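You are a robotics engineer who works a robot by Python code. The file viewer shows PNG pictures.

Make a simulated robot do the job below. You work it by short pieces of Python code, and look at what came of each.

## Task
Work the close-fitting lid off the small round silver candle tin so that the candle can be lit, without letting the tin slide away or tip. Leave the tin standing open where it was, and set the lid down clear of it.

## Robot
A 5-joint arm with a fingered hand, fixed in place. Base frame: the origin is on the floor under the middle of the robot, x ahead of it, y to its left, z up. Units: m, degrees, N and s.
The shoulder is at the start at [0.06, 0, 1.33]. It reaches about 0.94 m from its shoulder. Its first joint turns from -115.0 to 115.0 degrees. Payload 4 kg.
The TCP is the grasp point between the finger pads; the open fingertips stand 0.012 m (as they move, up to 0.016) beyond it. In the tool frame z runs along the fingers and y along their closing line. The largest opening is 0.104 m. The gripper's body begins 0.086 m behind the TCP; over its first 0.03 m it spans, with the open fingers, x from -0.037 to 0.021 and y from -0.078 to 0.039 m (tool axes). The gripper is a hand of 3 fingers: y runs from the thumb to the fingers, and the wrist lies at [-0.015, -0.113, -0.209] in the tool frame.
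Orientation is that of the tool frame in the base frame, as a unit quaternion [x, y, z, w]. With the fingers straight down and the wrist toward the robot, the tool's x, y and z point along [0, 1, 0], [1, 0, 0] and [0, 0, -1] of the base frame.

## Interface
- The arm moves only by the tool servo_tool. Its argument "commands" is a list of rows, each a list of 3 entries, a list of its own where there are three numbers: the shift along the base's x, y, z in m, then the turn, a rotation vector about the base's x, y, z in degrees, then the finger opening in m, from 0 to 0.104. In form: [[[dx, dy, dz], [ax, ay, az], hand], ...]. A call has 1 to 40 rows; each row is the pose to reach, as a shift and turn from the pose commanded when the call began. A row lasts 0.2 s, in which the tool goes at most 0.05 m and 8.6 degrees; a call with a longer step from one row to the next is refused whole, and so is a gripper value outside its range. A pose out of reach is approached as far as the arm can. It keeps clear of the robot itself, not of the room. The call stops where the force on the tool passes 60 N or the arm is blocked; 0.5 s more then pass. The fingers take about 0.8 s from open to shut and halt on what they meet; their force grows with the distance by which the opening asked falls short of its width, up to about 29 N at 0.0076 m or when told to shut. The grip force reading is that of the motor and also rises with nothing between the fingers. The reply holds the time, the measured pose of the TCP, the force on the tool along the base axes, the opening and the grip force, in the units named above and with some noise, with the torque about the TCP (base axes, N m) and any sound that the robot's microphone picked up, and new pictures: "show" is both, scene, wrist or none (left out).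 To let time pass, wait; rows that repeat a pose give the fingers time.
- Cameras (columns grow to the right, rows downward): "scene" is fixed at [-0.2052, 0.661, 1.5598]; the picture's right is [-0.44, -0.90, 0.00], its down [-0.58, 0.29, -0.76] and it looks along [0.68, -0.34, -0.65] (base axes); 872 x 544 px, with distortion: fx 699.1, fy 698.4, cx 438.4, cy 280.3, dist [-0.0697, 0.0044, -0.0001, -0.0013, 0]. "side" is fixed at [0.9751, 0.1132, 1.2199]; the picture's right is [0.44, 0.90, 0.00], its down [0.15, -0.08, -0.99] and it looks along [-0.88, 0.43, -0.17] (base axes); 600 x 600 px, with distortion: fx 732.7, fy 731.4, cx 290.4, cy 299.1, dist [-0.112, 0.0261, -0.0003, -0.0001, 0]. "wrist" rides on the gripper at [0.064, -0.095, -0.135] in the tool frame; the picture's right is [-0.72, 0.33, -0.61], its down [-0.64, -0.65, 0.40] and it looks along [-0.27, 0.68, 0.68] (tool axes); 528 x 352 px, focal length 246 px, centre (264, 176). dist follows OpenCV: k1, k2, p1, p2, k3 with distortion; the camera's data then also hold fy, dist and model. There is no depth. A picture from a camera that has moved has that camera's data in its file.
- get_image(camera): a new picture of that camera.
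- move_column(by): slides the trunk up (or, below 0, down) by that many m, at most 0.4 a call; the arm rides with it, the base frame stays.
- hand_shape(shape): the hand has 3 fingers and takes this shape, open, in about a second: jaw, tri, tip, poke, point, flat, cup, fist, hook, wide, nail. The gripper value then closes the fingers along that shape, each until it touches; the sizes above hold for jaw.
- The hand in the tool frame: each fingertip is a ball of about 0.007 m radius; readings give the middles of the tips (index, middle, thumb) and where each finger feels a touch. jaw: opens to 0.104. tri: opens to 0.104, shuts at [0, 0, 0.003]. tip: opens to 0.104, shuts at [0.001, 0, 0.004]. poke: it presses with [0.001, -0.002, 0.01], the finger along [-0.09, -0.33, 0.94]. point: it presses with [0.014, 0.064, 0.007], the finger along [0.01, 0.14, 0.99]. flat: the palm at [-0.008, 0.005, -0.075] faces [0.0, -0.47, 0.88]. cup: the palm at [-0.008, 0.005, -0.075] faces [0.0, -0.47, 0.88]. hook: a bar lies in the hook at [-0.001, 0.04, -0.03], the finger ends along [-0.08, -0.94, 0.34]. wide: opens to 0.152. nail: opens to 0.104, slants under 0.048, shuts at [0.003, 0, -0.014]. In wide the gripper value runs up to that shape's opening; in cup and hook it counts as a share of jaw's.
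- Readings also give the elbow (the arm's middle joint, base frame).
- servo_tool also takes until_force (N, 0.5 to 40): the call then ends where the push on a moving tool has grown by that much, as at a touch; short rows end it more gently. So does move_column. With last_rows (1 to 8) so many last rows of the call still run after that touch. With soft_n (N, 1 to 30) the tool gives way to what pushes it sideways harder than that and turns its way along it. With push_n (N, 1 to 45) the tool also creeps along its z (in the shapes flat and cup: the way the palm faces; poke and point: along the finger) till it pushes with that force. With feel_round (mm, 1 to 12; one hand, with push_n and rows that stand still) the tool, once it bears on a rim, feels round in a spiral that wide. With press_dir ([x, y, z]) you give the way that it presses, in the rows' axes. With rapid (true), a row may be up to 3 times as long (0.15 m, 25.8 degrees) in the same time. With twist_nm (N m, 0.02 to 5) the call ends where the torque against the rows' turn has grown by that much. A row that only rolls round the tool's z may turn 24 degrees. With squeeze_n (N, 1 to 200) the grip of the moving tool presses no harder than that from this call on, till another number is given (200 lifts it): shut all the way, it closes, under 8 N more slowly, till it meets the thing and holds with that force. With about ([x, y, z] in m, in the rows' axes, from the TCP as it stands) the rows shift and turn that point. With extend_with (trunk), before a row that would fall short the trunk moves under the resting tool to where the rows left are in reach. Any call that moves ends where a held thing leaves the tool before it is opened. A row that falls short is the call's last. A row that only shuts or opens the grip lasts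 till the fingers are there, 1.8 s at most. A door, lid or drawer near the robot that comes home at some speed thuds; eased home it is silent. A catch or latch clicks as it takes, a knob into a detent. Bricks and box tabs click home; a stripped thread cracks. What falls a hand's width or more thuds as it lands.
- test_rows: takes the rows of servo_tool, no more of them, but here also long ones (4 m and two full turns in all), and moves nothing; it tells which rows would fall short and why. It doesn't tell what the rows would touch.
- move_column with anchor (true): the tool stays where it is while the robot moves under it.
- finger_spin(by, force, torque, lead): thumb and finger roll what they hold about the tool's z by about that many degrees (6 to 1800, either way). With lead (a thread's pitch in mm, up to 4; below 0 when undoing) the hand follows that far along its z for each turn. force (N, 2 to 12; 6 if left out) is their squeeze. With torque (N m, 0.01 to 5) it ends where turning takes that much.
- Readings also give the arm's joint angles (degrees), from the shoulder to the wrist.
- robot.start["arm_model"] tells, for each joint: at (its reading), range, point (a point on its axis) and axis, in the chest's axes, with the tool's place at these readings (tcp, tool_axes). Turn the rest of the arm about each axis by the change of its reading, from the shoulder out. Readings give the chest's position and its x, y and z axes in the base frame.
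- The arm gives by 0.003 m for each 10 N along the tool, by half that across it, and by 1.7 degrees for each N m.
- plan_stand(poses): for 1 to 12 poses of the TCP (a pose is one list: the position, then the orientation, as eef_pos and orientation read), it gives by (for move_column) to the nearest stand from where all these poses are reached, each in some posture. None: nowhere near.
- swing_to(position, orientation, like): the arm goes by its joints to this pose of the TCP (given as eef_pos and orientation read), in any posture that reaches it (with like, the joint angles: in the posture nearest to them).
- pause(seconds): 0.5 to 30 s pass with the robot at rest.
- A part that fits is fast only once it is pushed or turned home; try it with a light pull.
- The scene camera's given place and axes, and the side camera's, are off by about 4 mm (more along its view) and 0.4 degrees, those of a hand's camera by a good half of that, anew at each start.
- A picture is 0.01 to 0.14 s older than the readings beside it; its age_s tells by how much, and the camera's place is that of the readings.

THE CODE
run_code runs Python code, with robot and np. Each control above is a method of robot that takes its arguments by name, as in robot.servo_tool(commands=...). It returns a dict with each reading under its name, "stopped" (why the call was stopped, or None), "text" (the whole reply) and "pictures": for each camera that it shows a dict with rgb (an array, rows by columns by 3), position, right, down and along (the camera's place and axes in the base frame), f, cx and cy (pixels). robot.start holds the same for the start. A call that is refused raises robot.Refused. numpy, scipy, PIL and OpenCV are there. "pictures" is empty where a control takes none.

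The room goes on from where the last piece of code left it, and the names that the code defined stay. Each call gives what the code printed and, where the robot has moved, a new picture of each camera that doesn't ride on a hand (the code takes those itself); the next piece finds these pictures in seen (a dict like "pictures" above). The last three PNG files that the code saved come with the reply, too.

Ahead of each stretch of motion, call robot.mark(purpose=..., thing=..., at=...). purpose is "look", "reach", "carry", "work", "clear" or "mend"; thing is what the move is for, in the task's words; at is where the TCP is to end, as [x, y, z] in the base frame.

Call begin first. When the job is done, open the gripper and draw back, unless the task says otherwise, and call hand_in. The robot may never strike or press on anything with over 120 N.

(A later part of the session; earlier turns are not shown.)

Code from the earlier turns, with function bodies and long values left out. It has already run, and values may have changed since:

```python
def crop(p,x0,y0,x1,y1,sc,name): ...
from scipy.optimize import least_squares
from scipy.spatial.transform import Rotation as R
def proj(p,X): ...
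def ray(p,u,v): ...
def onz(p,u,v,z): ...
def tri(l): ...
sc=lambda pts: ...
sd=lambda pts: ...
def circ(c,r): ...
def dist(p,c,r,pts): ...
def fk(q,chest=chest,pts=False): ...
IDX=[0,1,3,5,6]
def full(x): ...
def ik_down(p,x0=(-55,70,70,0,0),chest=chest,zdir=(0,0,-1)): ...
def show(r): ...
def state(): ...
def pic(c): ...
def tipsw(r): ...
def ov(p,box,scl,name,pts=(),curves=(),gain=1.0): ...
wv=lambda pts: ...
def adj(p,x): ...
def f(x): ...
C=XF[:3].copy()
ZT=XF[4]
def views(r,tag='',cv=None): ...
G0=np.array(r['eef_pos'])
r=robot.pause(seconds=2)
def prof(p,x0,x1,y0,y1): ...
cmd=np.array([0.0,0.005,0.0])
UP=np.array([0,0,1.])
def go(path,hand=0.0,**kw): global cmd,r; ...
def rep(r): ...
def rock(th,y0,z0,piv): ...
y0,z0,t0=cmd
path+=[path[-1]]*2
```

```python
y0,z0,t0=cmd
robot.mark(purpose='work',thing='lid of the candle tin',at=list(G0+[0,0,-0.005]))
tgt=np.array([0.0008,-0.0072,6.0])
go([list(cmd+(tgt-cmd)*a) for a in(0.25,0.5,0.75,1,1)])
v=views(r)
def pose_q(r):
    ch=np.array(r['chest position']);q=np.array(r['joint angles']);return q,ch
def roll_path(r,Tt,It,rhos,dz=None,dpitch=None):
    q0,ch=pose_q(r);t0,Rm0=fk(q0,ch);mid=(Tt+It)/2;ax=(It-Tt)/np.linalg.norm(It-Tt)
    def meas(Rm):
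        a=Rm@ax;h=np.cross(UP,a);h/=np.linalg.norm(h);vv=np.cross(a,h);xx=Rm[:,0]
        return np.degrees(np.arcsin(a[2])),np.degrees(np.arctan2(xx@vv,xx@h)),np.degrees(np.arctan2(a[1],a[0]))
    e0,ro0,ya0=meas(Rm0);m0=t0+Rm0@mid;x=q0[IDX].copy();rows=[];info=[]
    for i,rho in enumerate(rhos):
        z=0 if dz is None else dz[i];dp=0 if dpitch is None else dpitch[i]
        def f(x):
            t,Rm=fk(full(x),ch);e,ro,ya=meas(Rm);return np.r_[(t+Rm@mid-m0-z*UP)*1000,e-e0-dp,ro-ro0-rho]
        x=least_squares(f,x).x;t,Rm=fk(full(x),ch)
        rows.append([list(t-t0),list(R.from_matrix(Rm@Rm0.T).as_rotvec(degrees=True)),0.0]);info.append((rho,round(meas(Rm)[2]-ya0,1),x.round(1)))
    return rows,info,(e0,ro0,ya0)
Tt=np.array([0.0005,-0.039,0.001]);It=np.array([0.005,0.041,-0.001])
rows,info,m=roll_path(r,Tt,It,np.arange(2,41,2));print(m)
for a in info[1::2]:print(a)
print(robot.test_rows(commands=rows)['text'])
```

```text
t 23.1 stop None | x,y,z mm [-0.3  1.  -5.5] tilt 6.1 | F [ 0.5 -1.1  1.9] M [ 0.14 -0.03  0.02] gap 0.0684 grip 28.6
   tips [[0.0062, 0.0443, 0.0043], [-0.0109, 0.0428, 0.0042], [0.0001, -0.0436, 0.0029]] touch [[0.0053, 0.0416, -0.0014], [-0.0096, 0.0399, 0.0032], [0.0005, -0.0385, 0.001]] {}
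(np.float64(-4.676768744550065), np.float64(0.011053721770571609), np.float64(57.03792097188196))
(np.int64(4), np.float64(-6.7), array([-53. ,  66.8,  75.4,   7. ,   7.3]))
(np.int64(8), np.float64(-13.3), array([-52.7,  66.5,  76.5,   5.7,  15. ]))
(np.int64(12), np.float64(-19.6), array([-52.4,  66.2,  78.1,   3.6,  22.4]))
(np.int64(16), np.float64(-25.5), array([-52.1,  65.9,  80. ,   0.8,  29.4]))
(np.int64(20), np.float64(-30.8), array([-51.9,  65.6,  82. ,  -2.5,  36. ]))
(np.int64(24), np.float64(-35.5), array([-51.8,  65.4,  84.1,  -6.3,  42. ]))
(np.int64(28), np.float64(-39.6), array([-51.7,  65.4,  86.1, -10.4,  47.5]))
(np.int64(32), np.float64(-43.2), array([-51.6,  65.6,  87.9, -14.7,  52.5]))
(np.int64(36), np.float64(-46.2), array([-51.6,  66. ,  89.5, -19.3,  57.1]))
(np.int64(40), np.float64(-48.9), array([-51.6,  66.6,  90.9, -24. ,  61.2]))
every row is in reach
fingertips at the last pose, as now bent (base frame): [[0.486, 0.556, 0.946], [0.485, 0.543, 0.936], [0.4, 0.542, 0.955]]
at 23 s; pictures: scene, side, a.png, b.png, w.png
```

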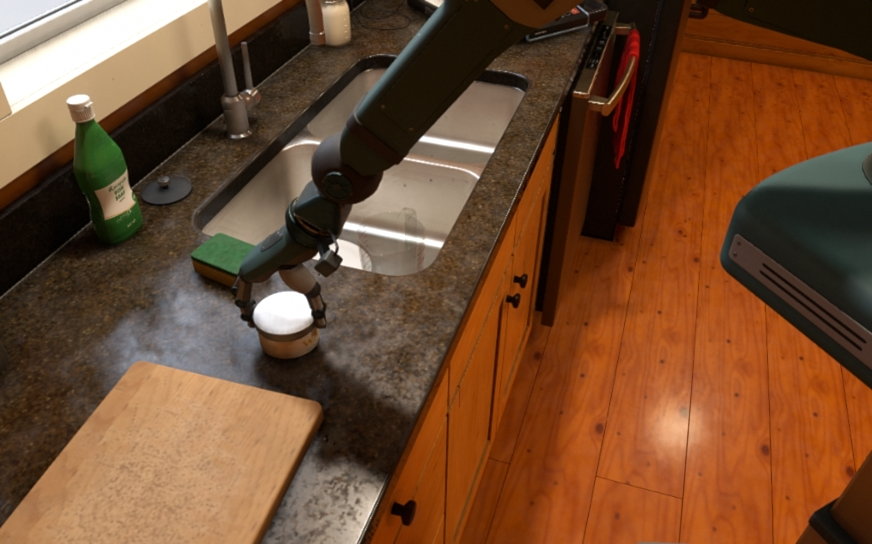

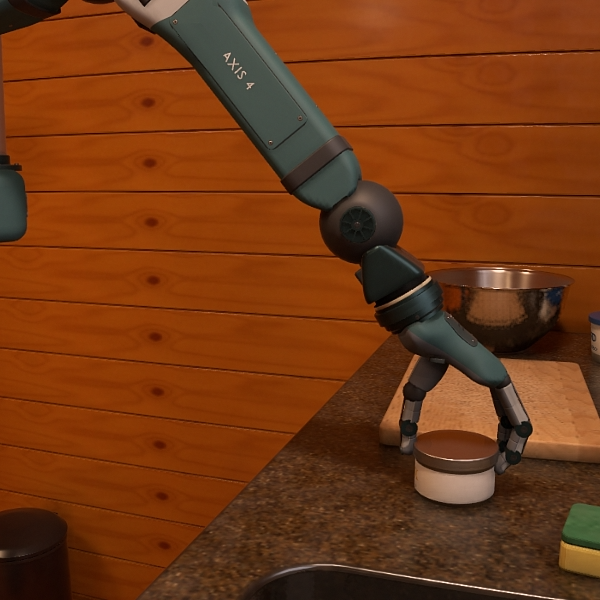

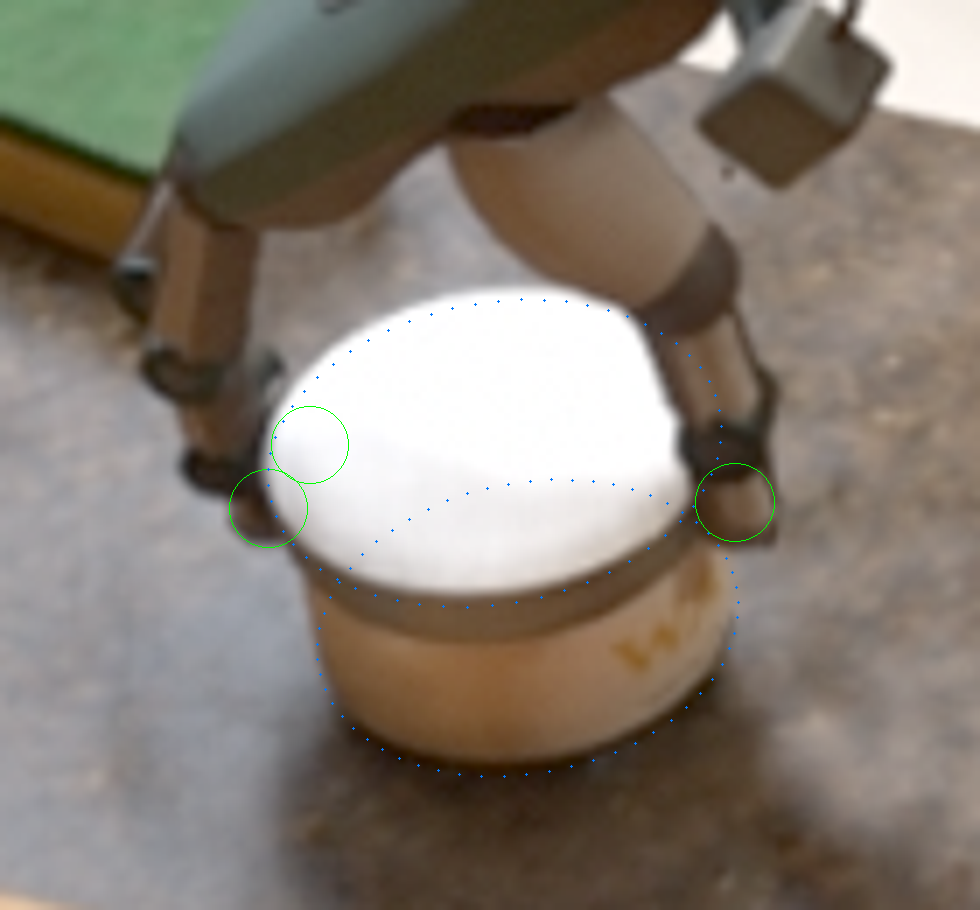

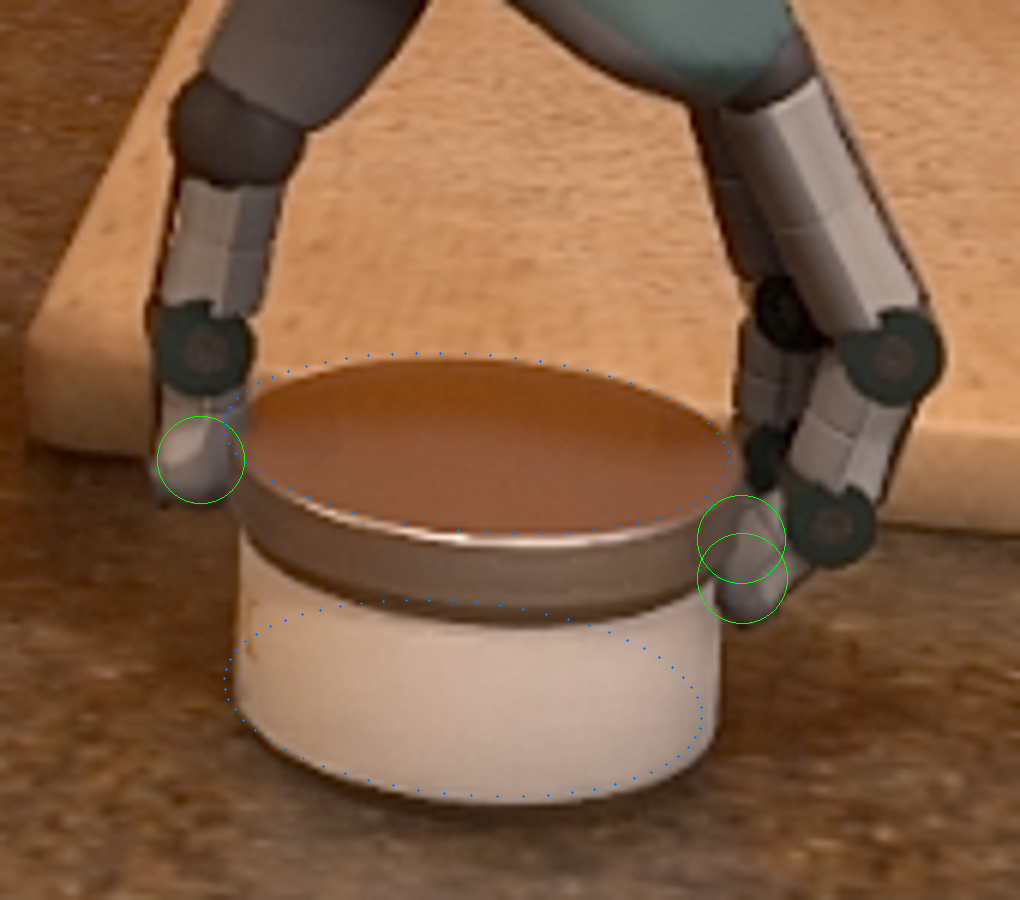

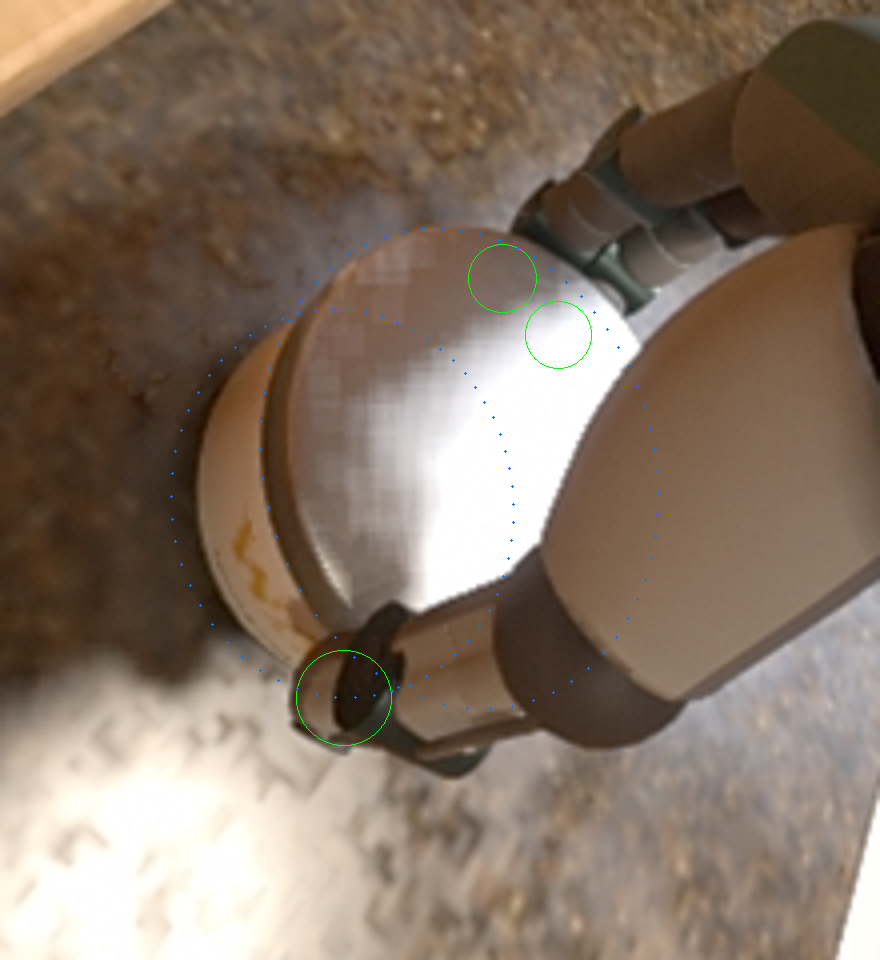

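```python
rhos=[0,1,3,5,7,9,11,13,15,17,18,18,18];dz=[-0.0015,-0.003]+[-0.0035]*11
rows,info,m=roll_path(r,Tt,It,rhos,dz)
robot.mark(purpose='work',thing='lid of the candle tin',at=list(np.array(r['eef_pos'])+rows[-1][0]))
r=robot.servo_tool(commands=rows,show='none');rep(r);print(r['text'])
v=views(r)
```

```text
t 25.8 stop None | x,y,z mm [-1.6  0.7 -6.9] tilt 6.5 | F [0.2 1.4 4.4] M [-0.02 -0.18  0.05] gap 0.0686 grip 28.7
   tips [[0.0052, 0.045, 0.0037], [-0.0101, 0.0432, 0.0032], [0.002, -0.0431, 0.0021]] touch [[0.0062, 0.0421, -0.0024], [-0.0102, 0.04, 0.0039], [0.0014, -0.0397, -0.0013]] {}
t: 25.8
eef_pos: [0.4462, 0.5433, 0.9534]
orientation: [0.528, 0.833, 0.034, -0.161]
force: [1.4, 0.2, 4.5]
mean force: [0.69, 1.22, 4.39]
moment: [-0.09, -0.16, 0.05]
finger_gap: 0.0686
gripper_force: 28.7
shape: jaw
fingertips: [[0.0052, 0.045, 0.0037], [-0.0101, 0.0432, 0.0032], [0.002, -0.0431, 0.0021]]
touch: [[0.0062, 0.0421, -0.0024], [-0.0102, 0.04, 0.0039], [0.0014, -0.0397, -0.0013]]
joint angles: [-51.9, 65.9, 0.0, 81.0, 0.0, -1.5, 32.5]
elbow: [0.2624, 0.2555, 1.4355]
joints allow a turn about the tool's z of: [0.0, 0.0]
trunk travel left (down, up): [-0.843, 0.147]
chest position: [0.0002, -0.0, 1.3317]
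chest axes: [[1.0, 0.0001, 0.0002], [-0.0001, 1.0, 0.0], [-0.0002, 0.0, 1.0]]
at 26 s; pictures: scene, side, a.png, b.png, w.png
```

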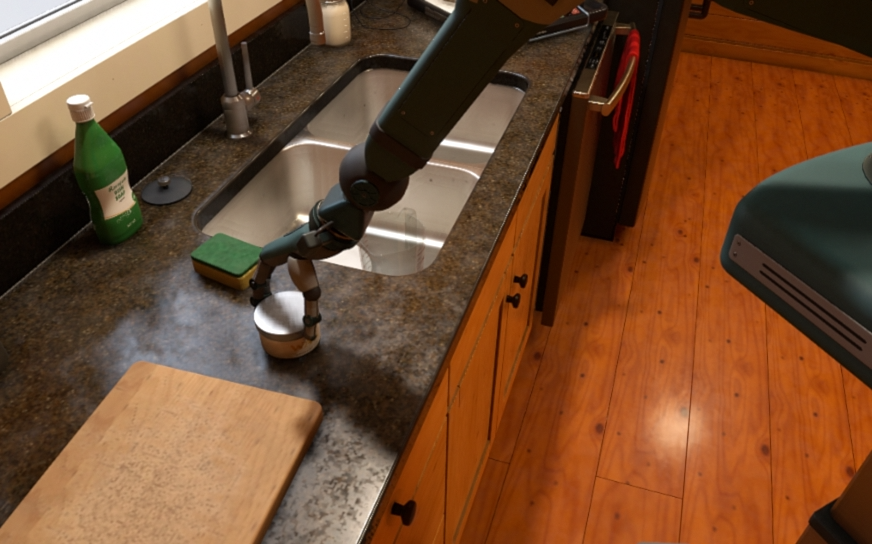

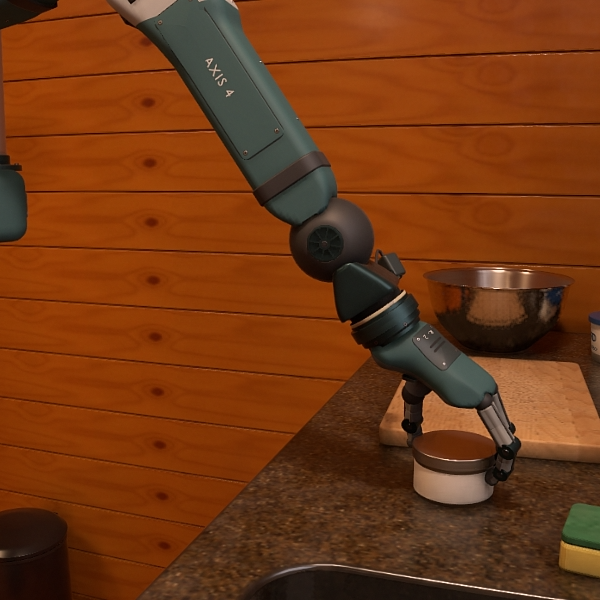

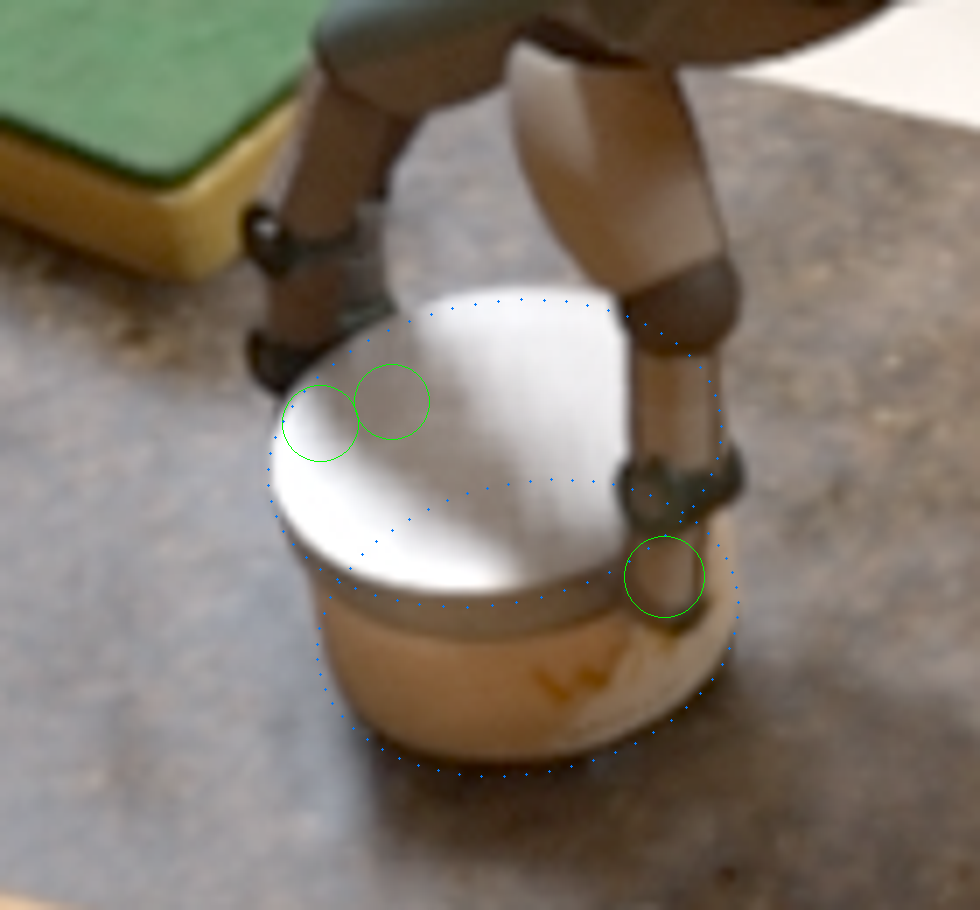

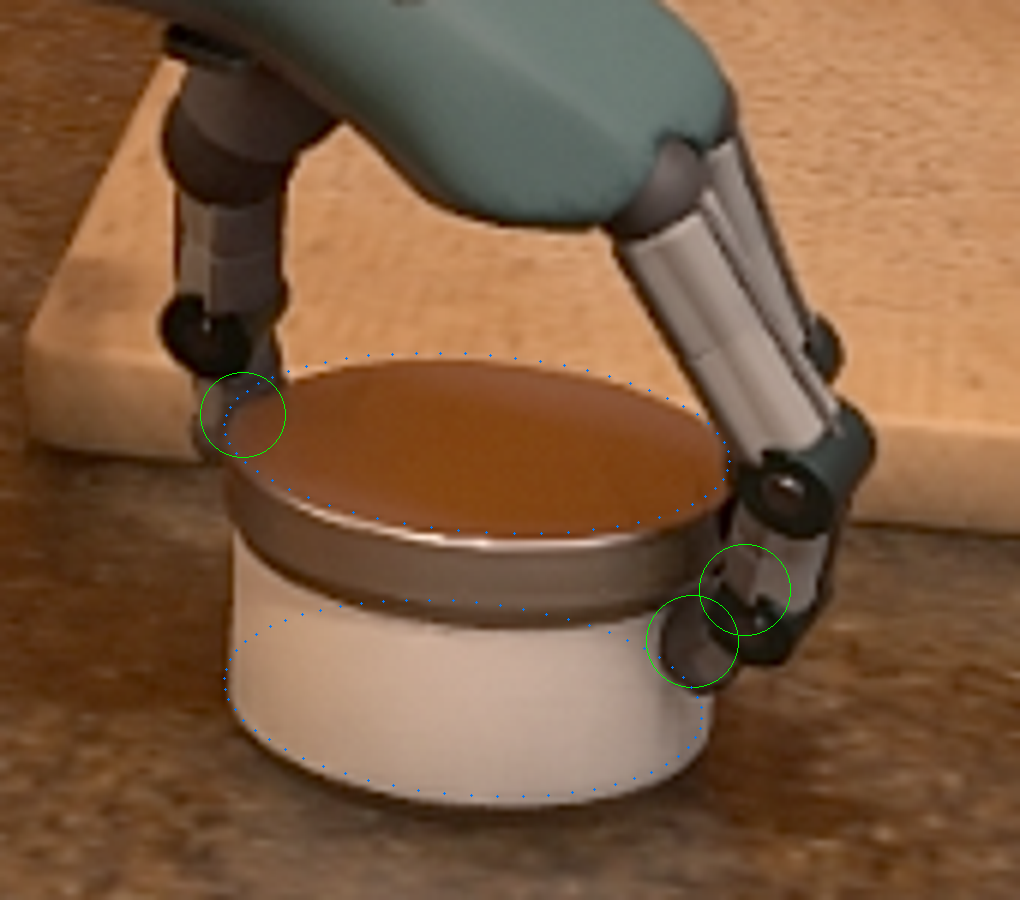

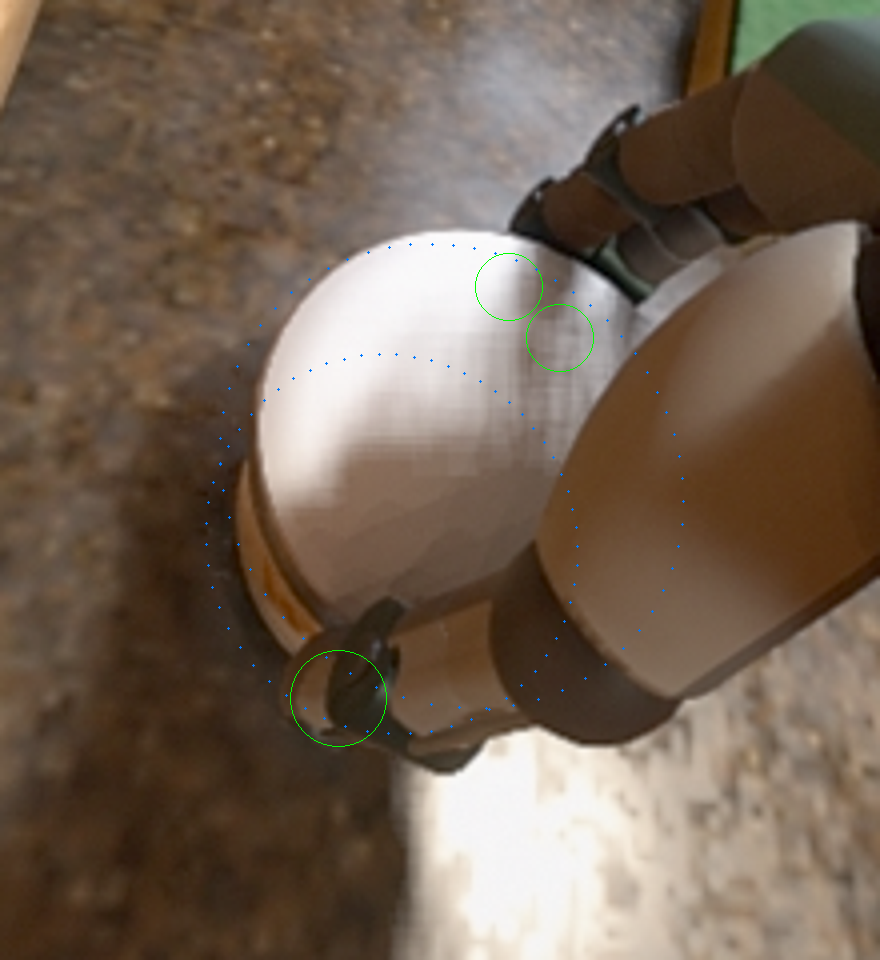

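```python
def tinfo(r):
    Rm=R.from_quat(r['orientation']).as_matrix();a=Rm[:,1].copy();a[2]=0;a/=np.linalg.norm(a);h=np.cross(UP,a)
    F=np.array(r.get('mean force',r['force']));M=np.array(r['moment']);tw=tipsw(r)
    print('t',r['t'],r['stopped'],'roll',round(np.degrees(np.arcsin(Rm[2,0])),1),'pitch',round(-np.degrees(np.arcsin(Rm[2,1])),1),'yaw',round(np.degrees(np.arctan2(a[1],a[0]))-53.5,1),'F(h,a,z)',np.array([F@h,F@a,F[2]]).round(1),'M',np.array([M@h,M@a,M[2]]).round(2),'gap',r['finger_gap'],r['gripper_force'])
    print('  tips below lid top mm (I,M,T)',((C[2]-tw[:,2])*1000).round(1),'touch',r.get('touch'),[ (k,v) for k,v in r.items() if k not in KEYS])
KEYS=set(r.keys())
tinfo(r)
rows,info,m=roll_path(r,Tt,It,[2,4,6,8,10,12,12,12],[-0.0005,-0.001,-0.001,-0.001,-0.001,-0.001,-0.001,-0.001])
robot.mark(purpose='work',thing='lid of the candle tin',at=list(np.array(r['eef_pos'])+rows[-1][0]))
r=robot.servo_tool(commands=rows,show='none');tinfo(r)
r=robot.servo_tool(commands=[[[0,0,z],[0,0,0],0] for z in(0.002,0.004,0.006,0.006,0.006)],show='none');tinfo(r)
v=views(r)
```

```text
t 25.8 None roll 17.7 pitch 6.5 yaw -27.2 F(h,a,z) [0.8 1.2 4.4] M [-0.1  -0.15  0.05] gap 0.0686 28.7
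  tips below lid top mm (I,M,T) [16.4 20.4  5.8] touch [[0.0062, 0.0421, -0.0024], [-0.0102, 0.04, 0.0039], [0.0014, -0.0397, -0.0013]] []
t 27.5 None roll 29.7 pitch 6.6 yaw -39.7 F(h,a,z) [1.7 1.1 7.1] M [-0.2  -0.16  0.04] gap 0.0687 28.4
  tips below lid top mm (I,M,T) [15.7 24.1  8.5] touch [[0.006, 0.0415, -0.0023], [-0.0101, 0.0399, 0.0036], [0.0012, -0.0392, -0.0024]] []
t 28.6 None roll 29.5 pitch 7.1 yaw -39.7 F(h,a,z) [0.3 1.3 1.7] M [-0.1  -0.1   0.06] gap 0.0688 29.1
  tips below lid top mm (I,M,T) [15.5 22.7  5.9] touch [[0.006, 0.0417, -0.0025], [-0.0097, 0.04, 0.0034], [-0.0004, -0.0393, -0.0013]] []
at 29 s; pictures: scene, side, a.png, b.png, w.png
```

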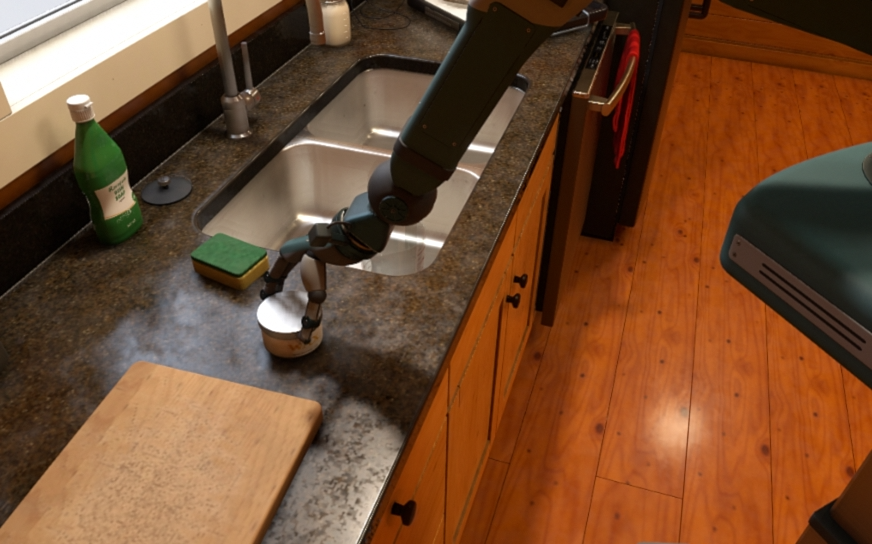

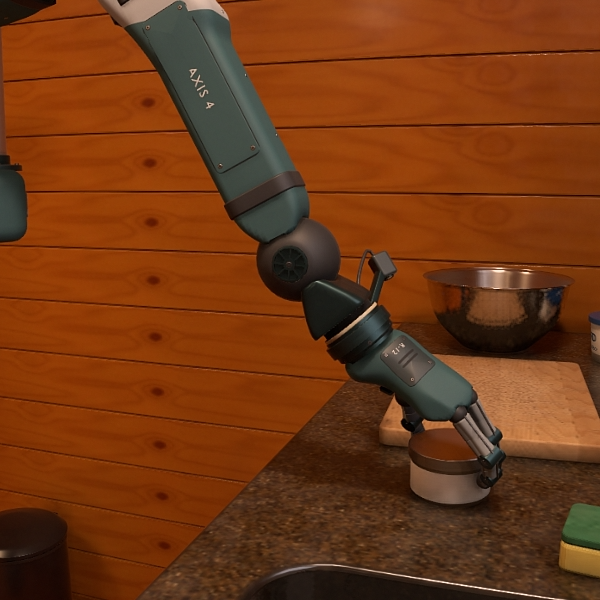

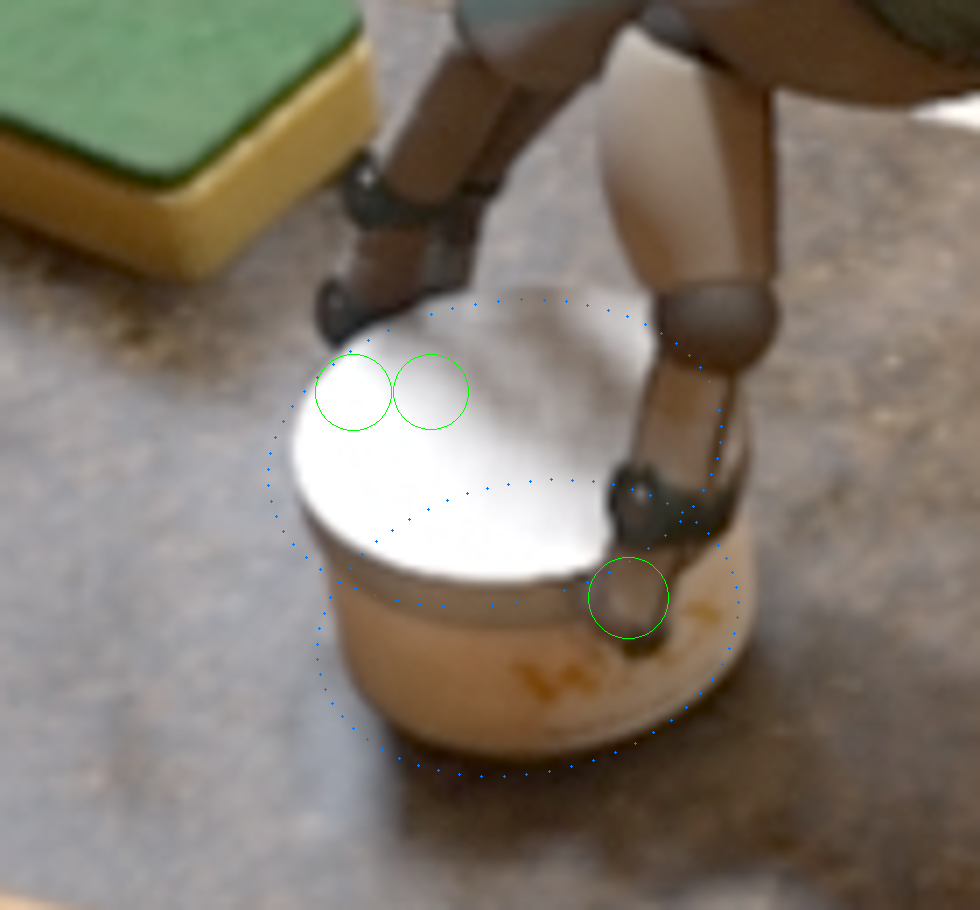

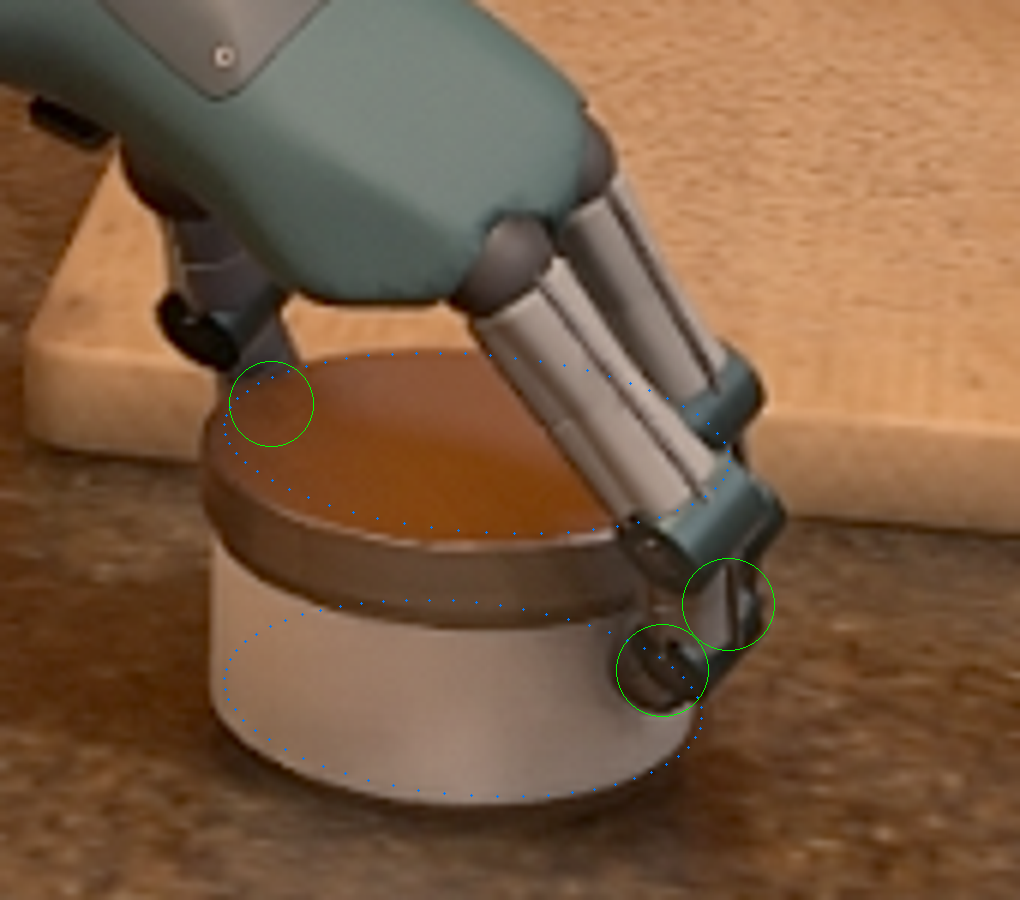

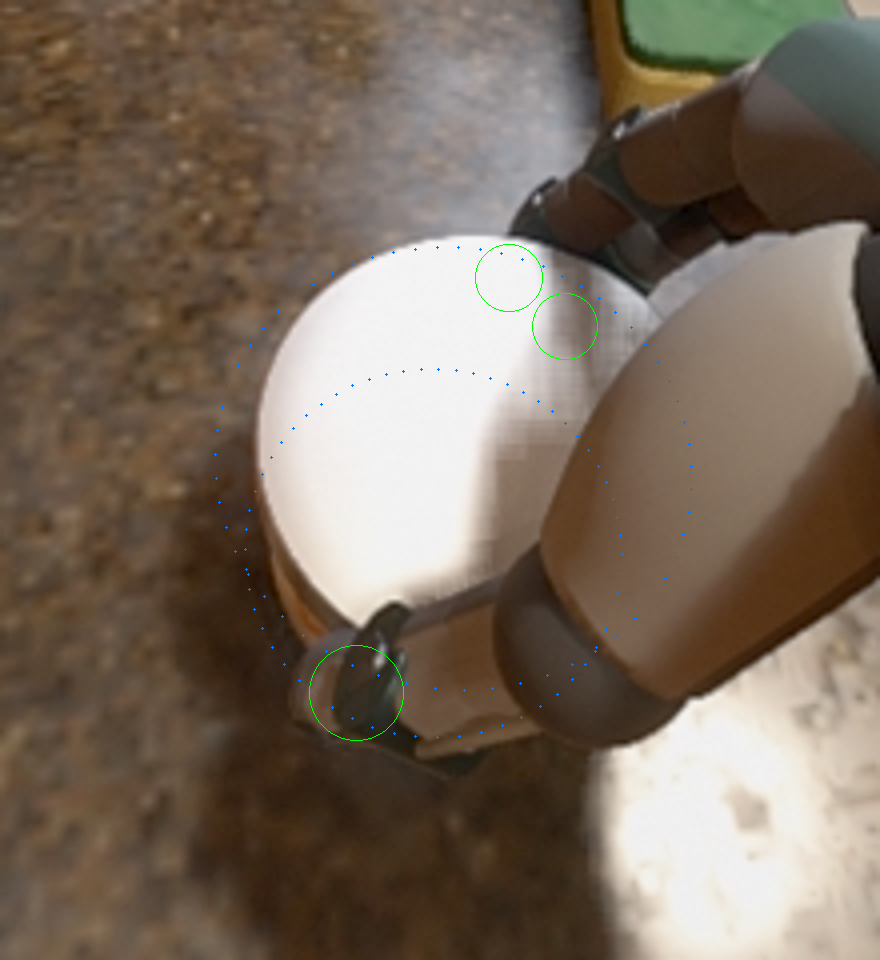

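```python
rows,info,m=roll_path(r,Tt,It,[-2,-4,-4,-4],[0,0,0.001,0.0015])
rows[2][2]=0.08;rows[3][2]=0.088
robot.mark(purpose='mend',thing='lid of the candle tin',at=list(np.array(r['eef_pos'])+rows[-1][0]))
r=robot.servo_tool(commands=rows,show='none');tinfo(r);print(r['fingertips'])
v=views(r)
```

```text
t 30.3 None roll 25.8 pitch 7.0 yaw -36.4 F(h,a,z) [ 0.6  0.3 -1.3] M [ 0.    0.   -0.05] gap 0.0885 0.1
  tips below lid top mm (I,M,T) [14.9 21.4  3.1] touch None []
[[0.006, 0.0509, 0.0048], [-0.0098, 0.0504, 0.0044], [0.0003, -0.0519, 0.0028]]
at 30 s; pictures: scene, side, a.png, b.png, w.png
```

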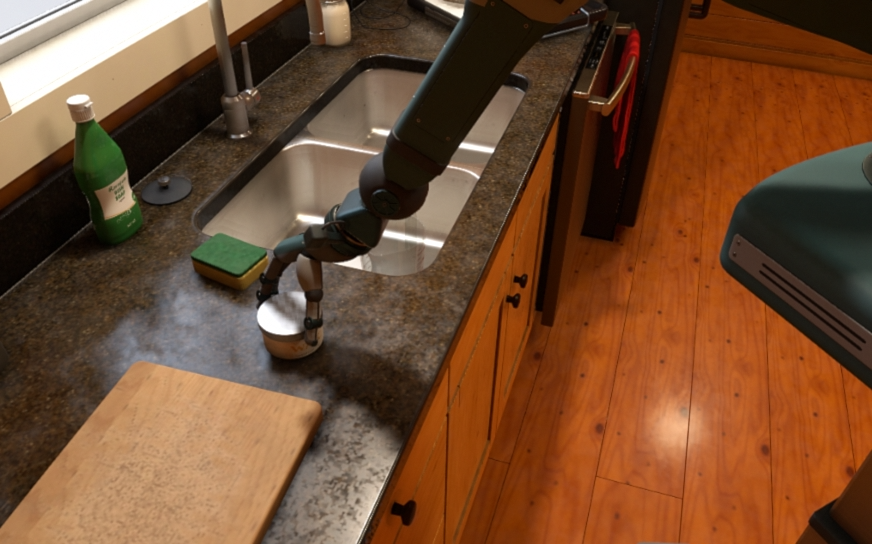

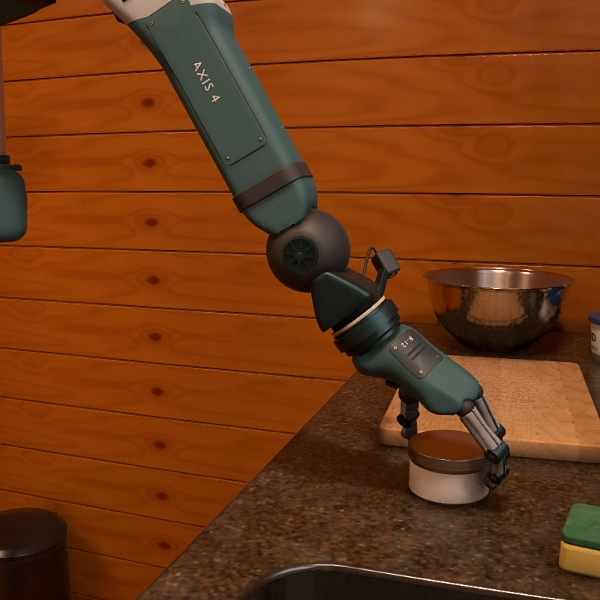

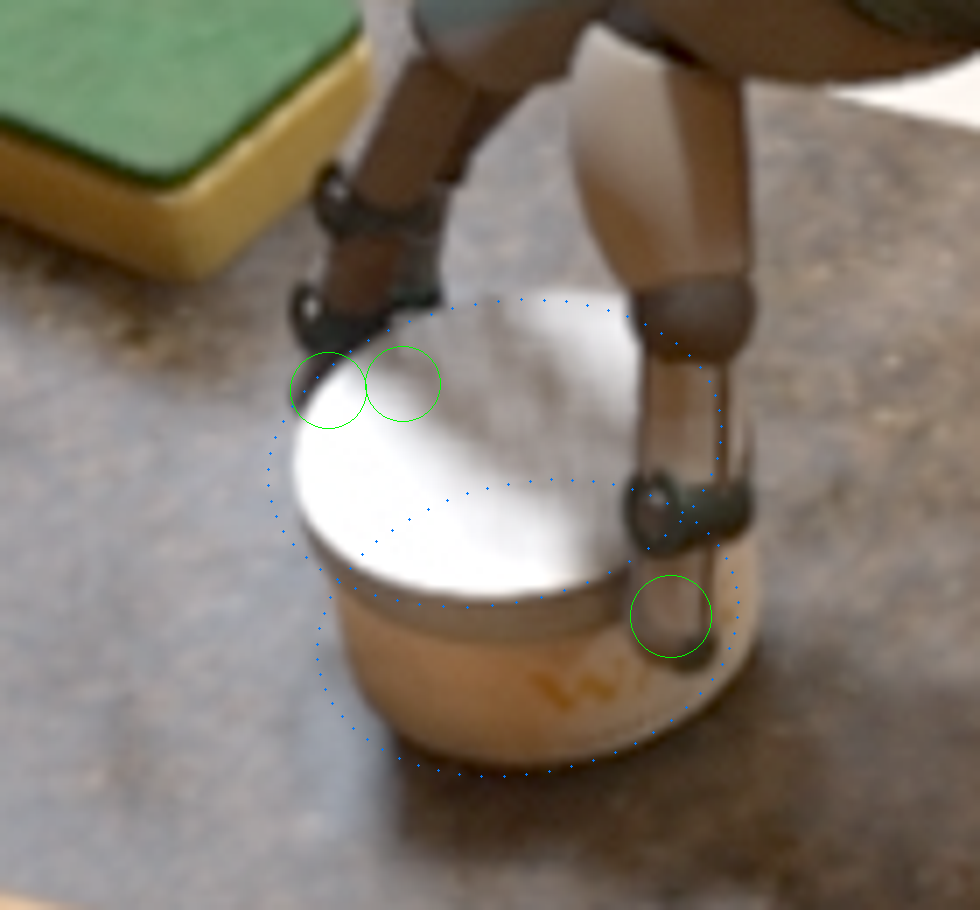

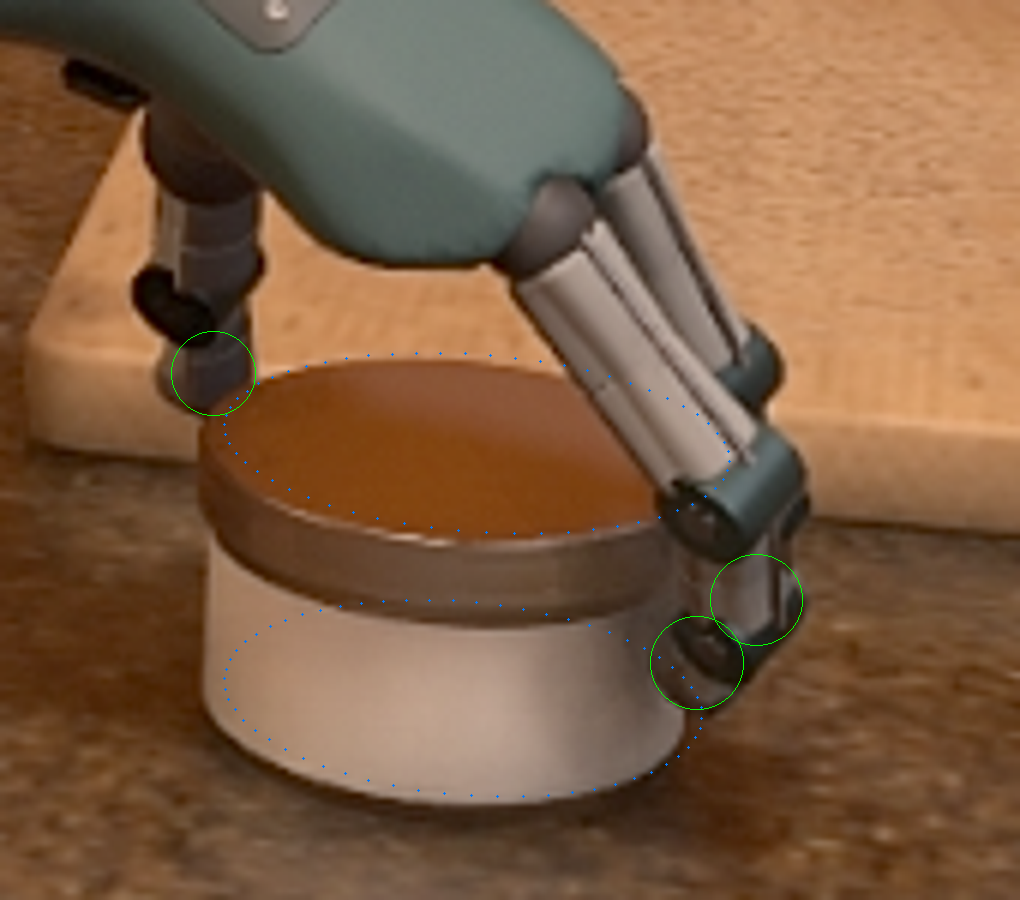

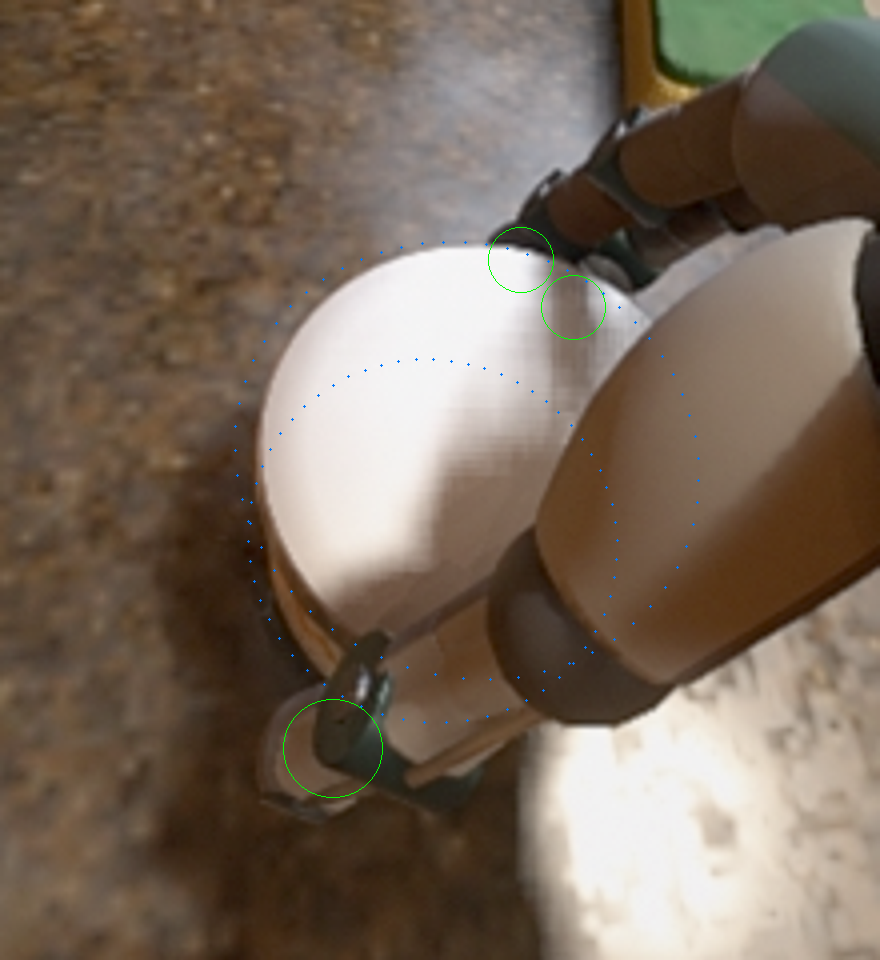

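```python
A=lambda pts:np.array(pts)/7+[215,250]-0.5
B=lambda pts:np.array(pts)/6+[375,370]-0.5
Wv=lambda pts:np.array(pts)/4+[140,110]-0.5
a_=A([(293,455),(305,512),(350,560),(420,590),(490,597),(570,587),(620,570),(560,290),(320,390)])
b_=B([(201,430),(240,388),(320,363),(420,357),(540,370),(250,485),(350,527),(450,542),(560,541),(640,528)])
w_=Wv([(460,245),(370,265),(295,335),(260,440),(275,540),(320,615),(620,297)])
f=lambda x:np.r_[dist(v[0],x,0.0401,a_),dist(v[1],x,0.0401,b_),dist(v[2],x,0.0401,w_)*0.5]
res=least_squares(f,C+[0.001,-0.004,0],x_scale=0.001);C1=res.x;print(C1,C1-C,np.sqrt(np.mean(res.fun**2)))
def solve_grip(r,Tt,It,cen,dT,dI,rho):
    q0,ch=pose_q(r);t0,Rm0=fk(q0,ch);off=np.array(r['eef_pos'])-t0
    def f(x):
        t,Rm=fk(full(x),ch);t=t+off;T=t+Rm@Tt;I=t+Rm@It
        return np.r_[(((T+I)/2)[:2]-cen[:2])*1000,(C[2]-T[2]-dT)*1000,(C[2]-I[2]-dI)*1000,np.degrees(np.arcsin(Rm[2,0]))-rho]
    x=least_squares(f,q0[IDX]).x;t,Rm=fk(full(x),ch)
    return t-t0,R.from_matrix(Rm@Rm0.T).as_rotvec(degrees=True),t+off,Rm,off
Tb=np.array([0.0003,-0.0446,0.003]);Ib=np.array([0.0056,0.0455,0.004]);Mb=np.array([-0.0105,0.0435,0.004])
d,rv,t,Rm,off=solve_grip(r,Tb,Ib,C1,0.006,0.0105,26);print(d,rv,off,(C[2]-(t+Rm@Mb)[2]),np.degrees(np.arcsin(-Rm[2,1])))
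for nm,X in zip('IMT',tipsw(r)):print(nm,np.linalg.norm(X[:2]-C1[:2]))
```

```text
[0.4459 0.54   0.9627] [ 0.0009 -0.0045 -0.    ] 0.4418568559322506
[ 0.0029 -0.007   0.0007] [ 0.8999 -3.092   1.7347] [-0.0002 -0.0005 -0.0016] 0.017426210900594596 3.77177070031206
I 0.05061021367146053
M 0.048256870508834676
T 0.052927610765983374
at 30 s; pictures: none, as the robot has not moved
```

```python
hh=np.cross(UP,Rm[:,1]);hh/=np.linalg.norm(hh)
d,rv,t,Rm,off=solve_grip(r,Tb,Ib,C1+0.0035*hh,0.006,0.0105,26)
robot.mark(purpose='mend',thing='lid of the candle tin',at=list(t))
rows=[[list(d*0.5),list(rv*0.5),0.088],[list(d),list(rv),0.088],[list(d),list(rv),0.084],[list(d),list(rv),0.0],[list(d),list(rv),0.0]]
r=robot.servo_tool(commands=rows,show='none',squeeze_n=200);tinfo(r);print(r['fingertips'])
cv1=[circ(C1,0.040),circ([C1[0],C1[1],ZT],0.0384)]
v=views(r,cv=cv1)
```

```text
t 32.3 None roll 25.7 pitch 3.9 yaw -34.1 F(h,a,z) [0.2 0.1 0.3] M [-0.03  0.01  0.01] gap 0.0775 28.2
  tips below lid top mm (I,M,T) [11.4 17.7  6.2] touch [[0.0048, 0.041, 0.0039], [-0.0112, 0.0392, 0.0031], [0.0001, -0.0397, 0.0005]] []
[[0.0056, 0.0454, 0.0052], [-0.0121, 0.0433, 0.0038], [-0.0004, -0.0451, 0.0034]]
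at 32 s; pictures: scene, side, a.png, b.png, w.png
```

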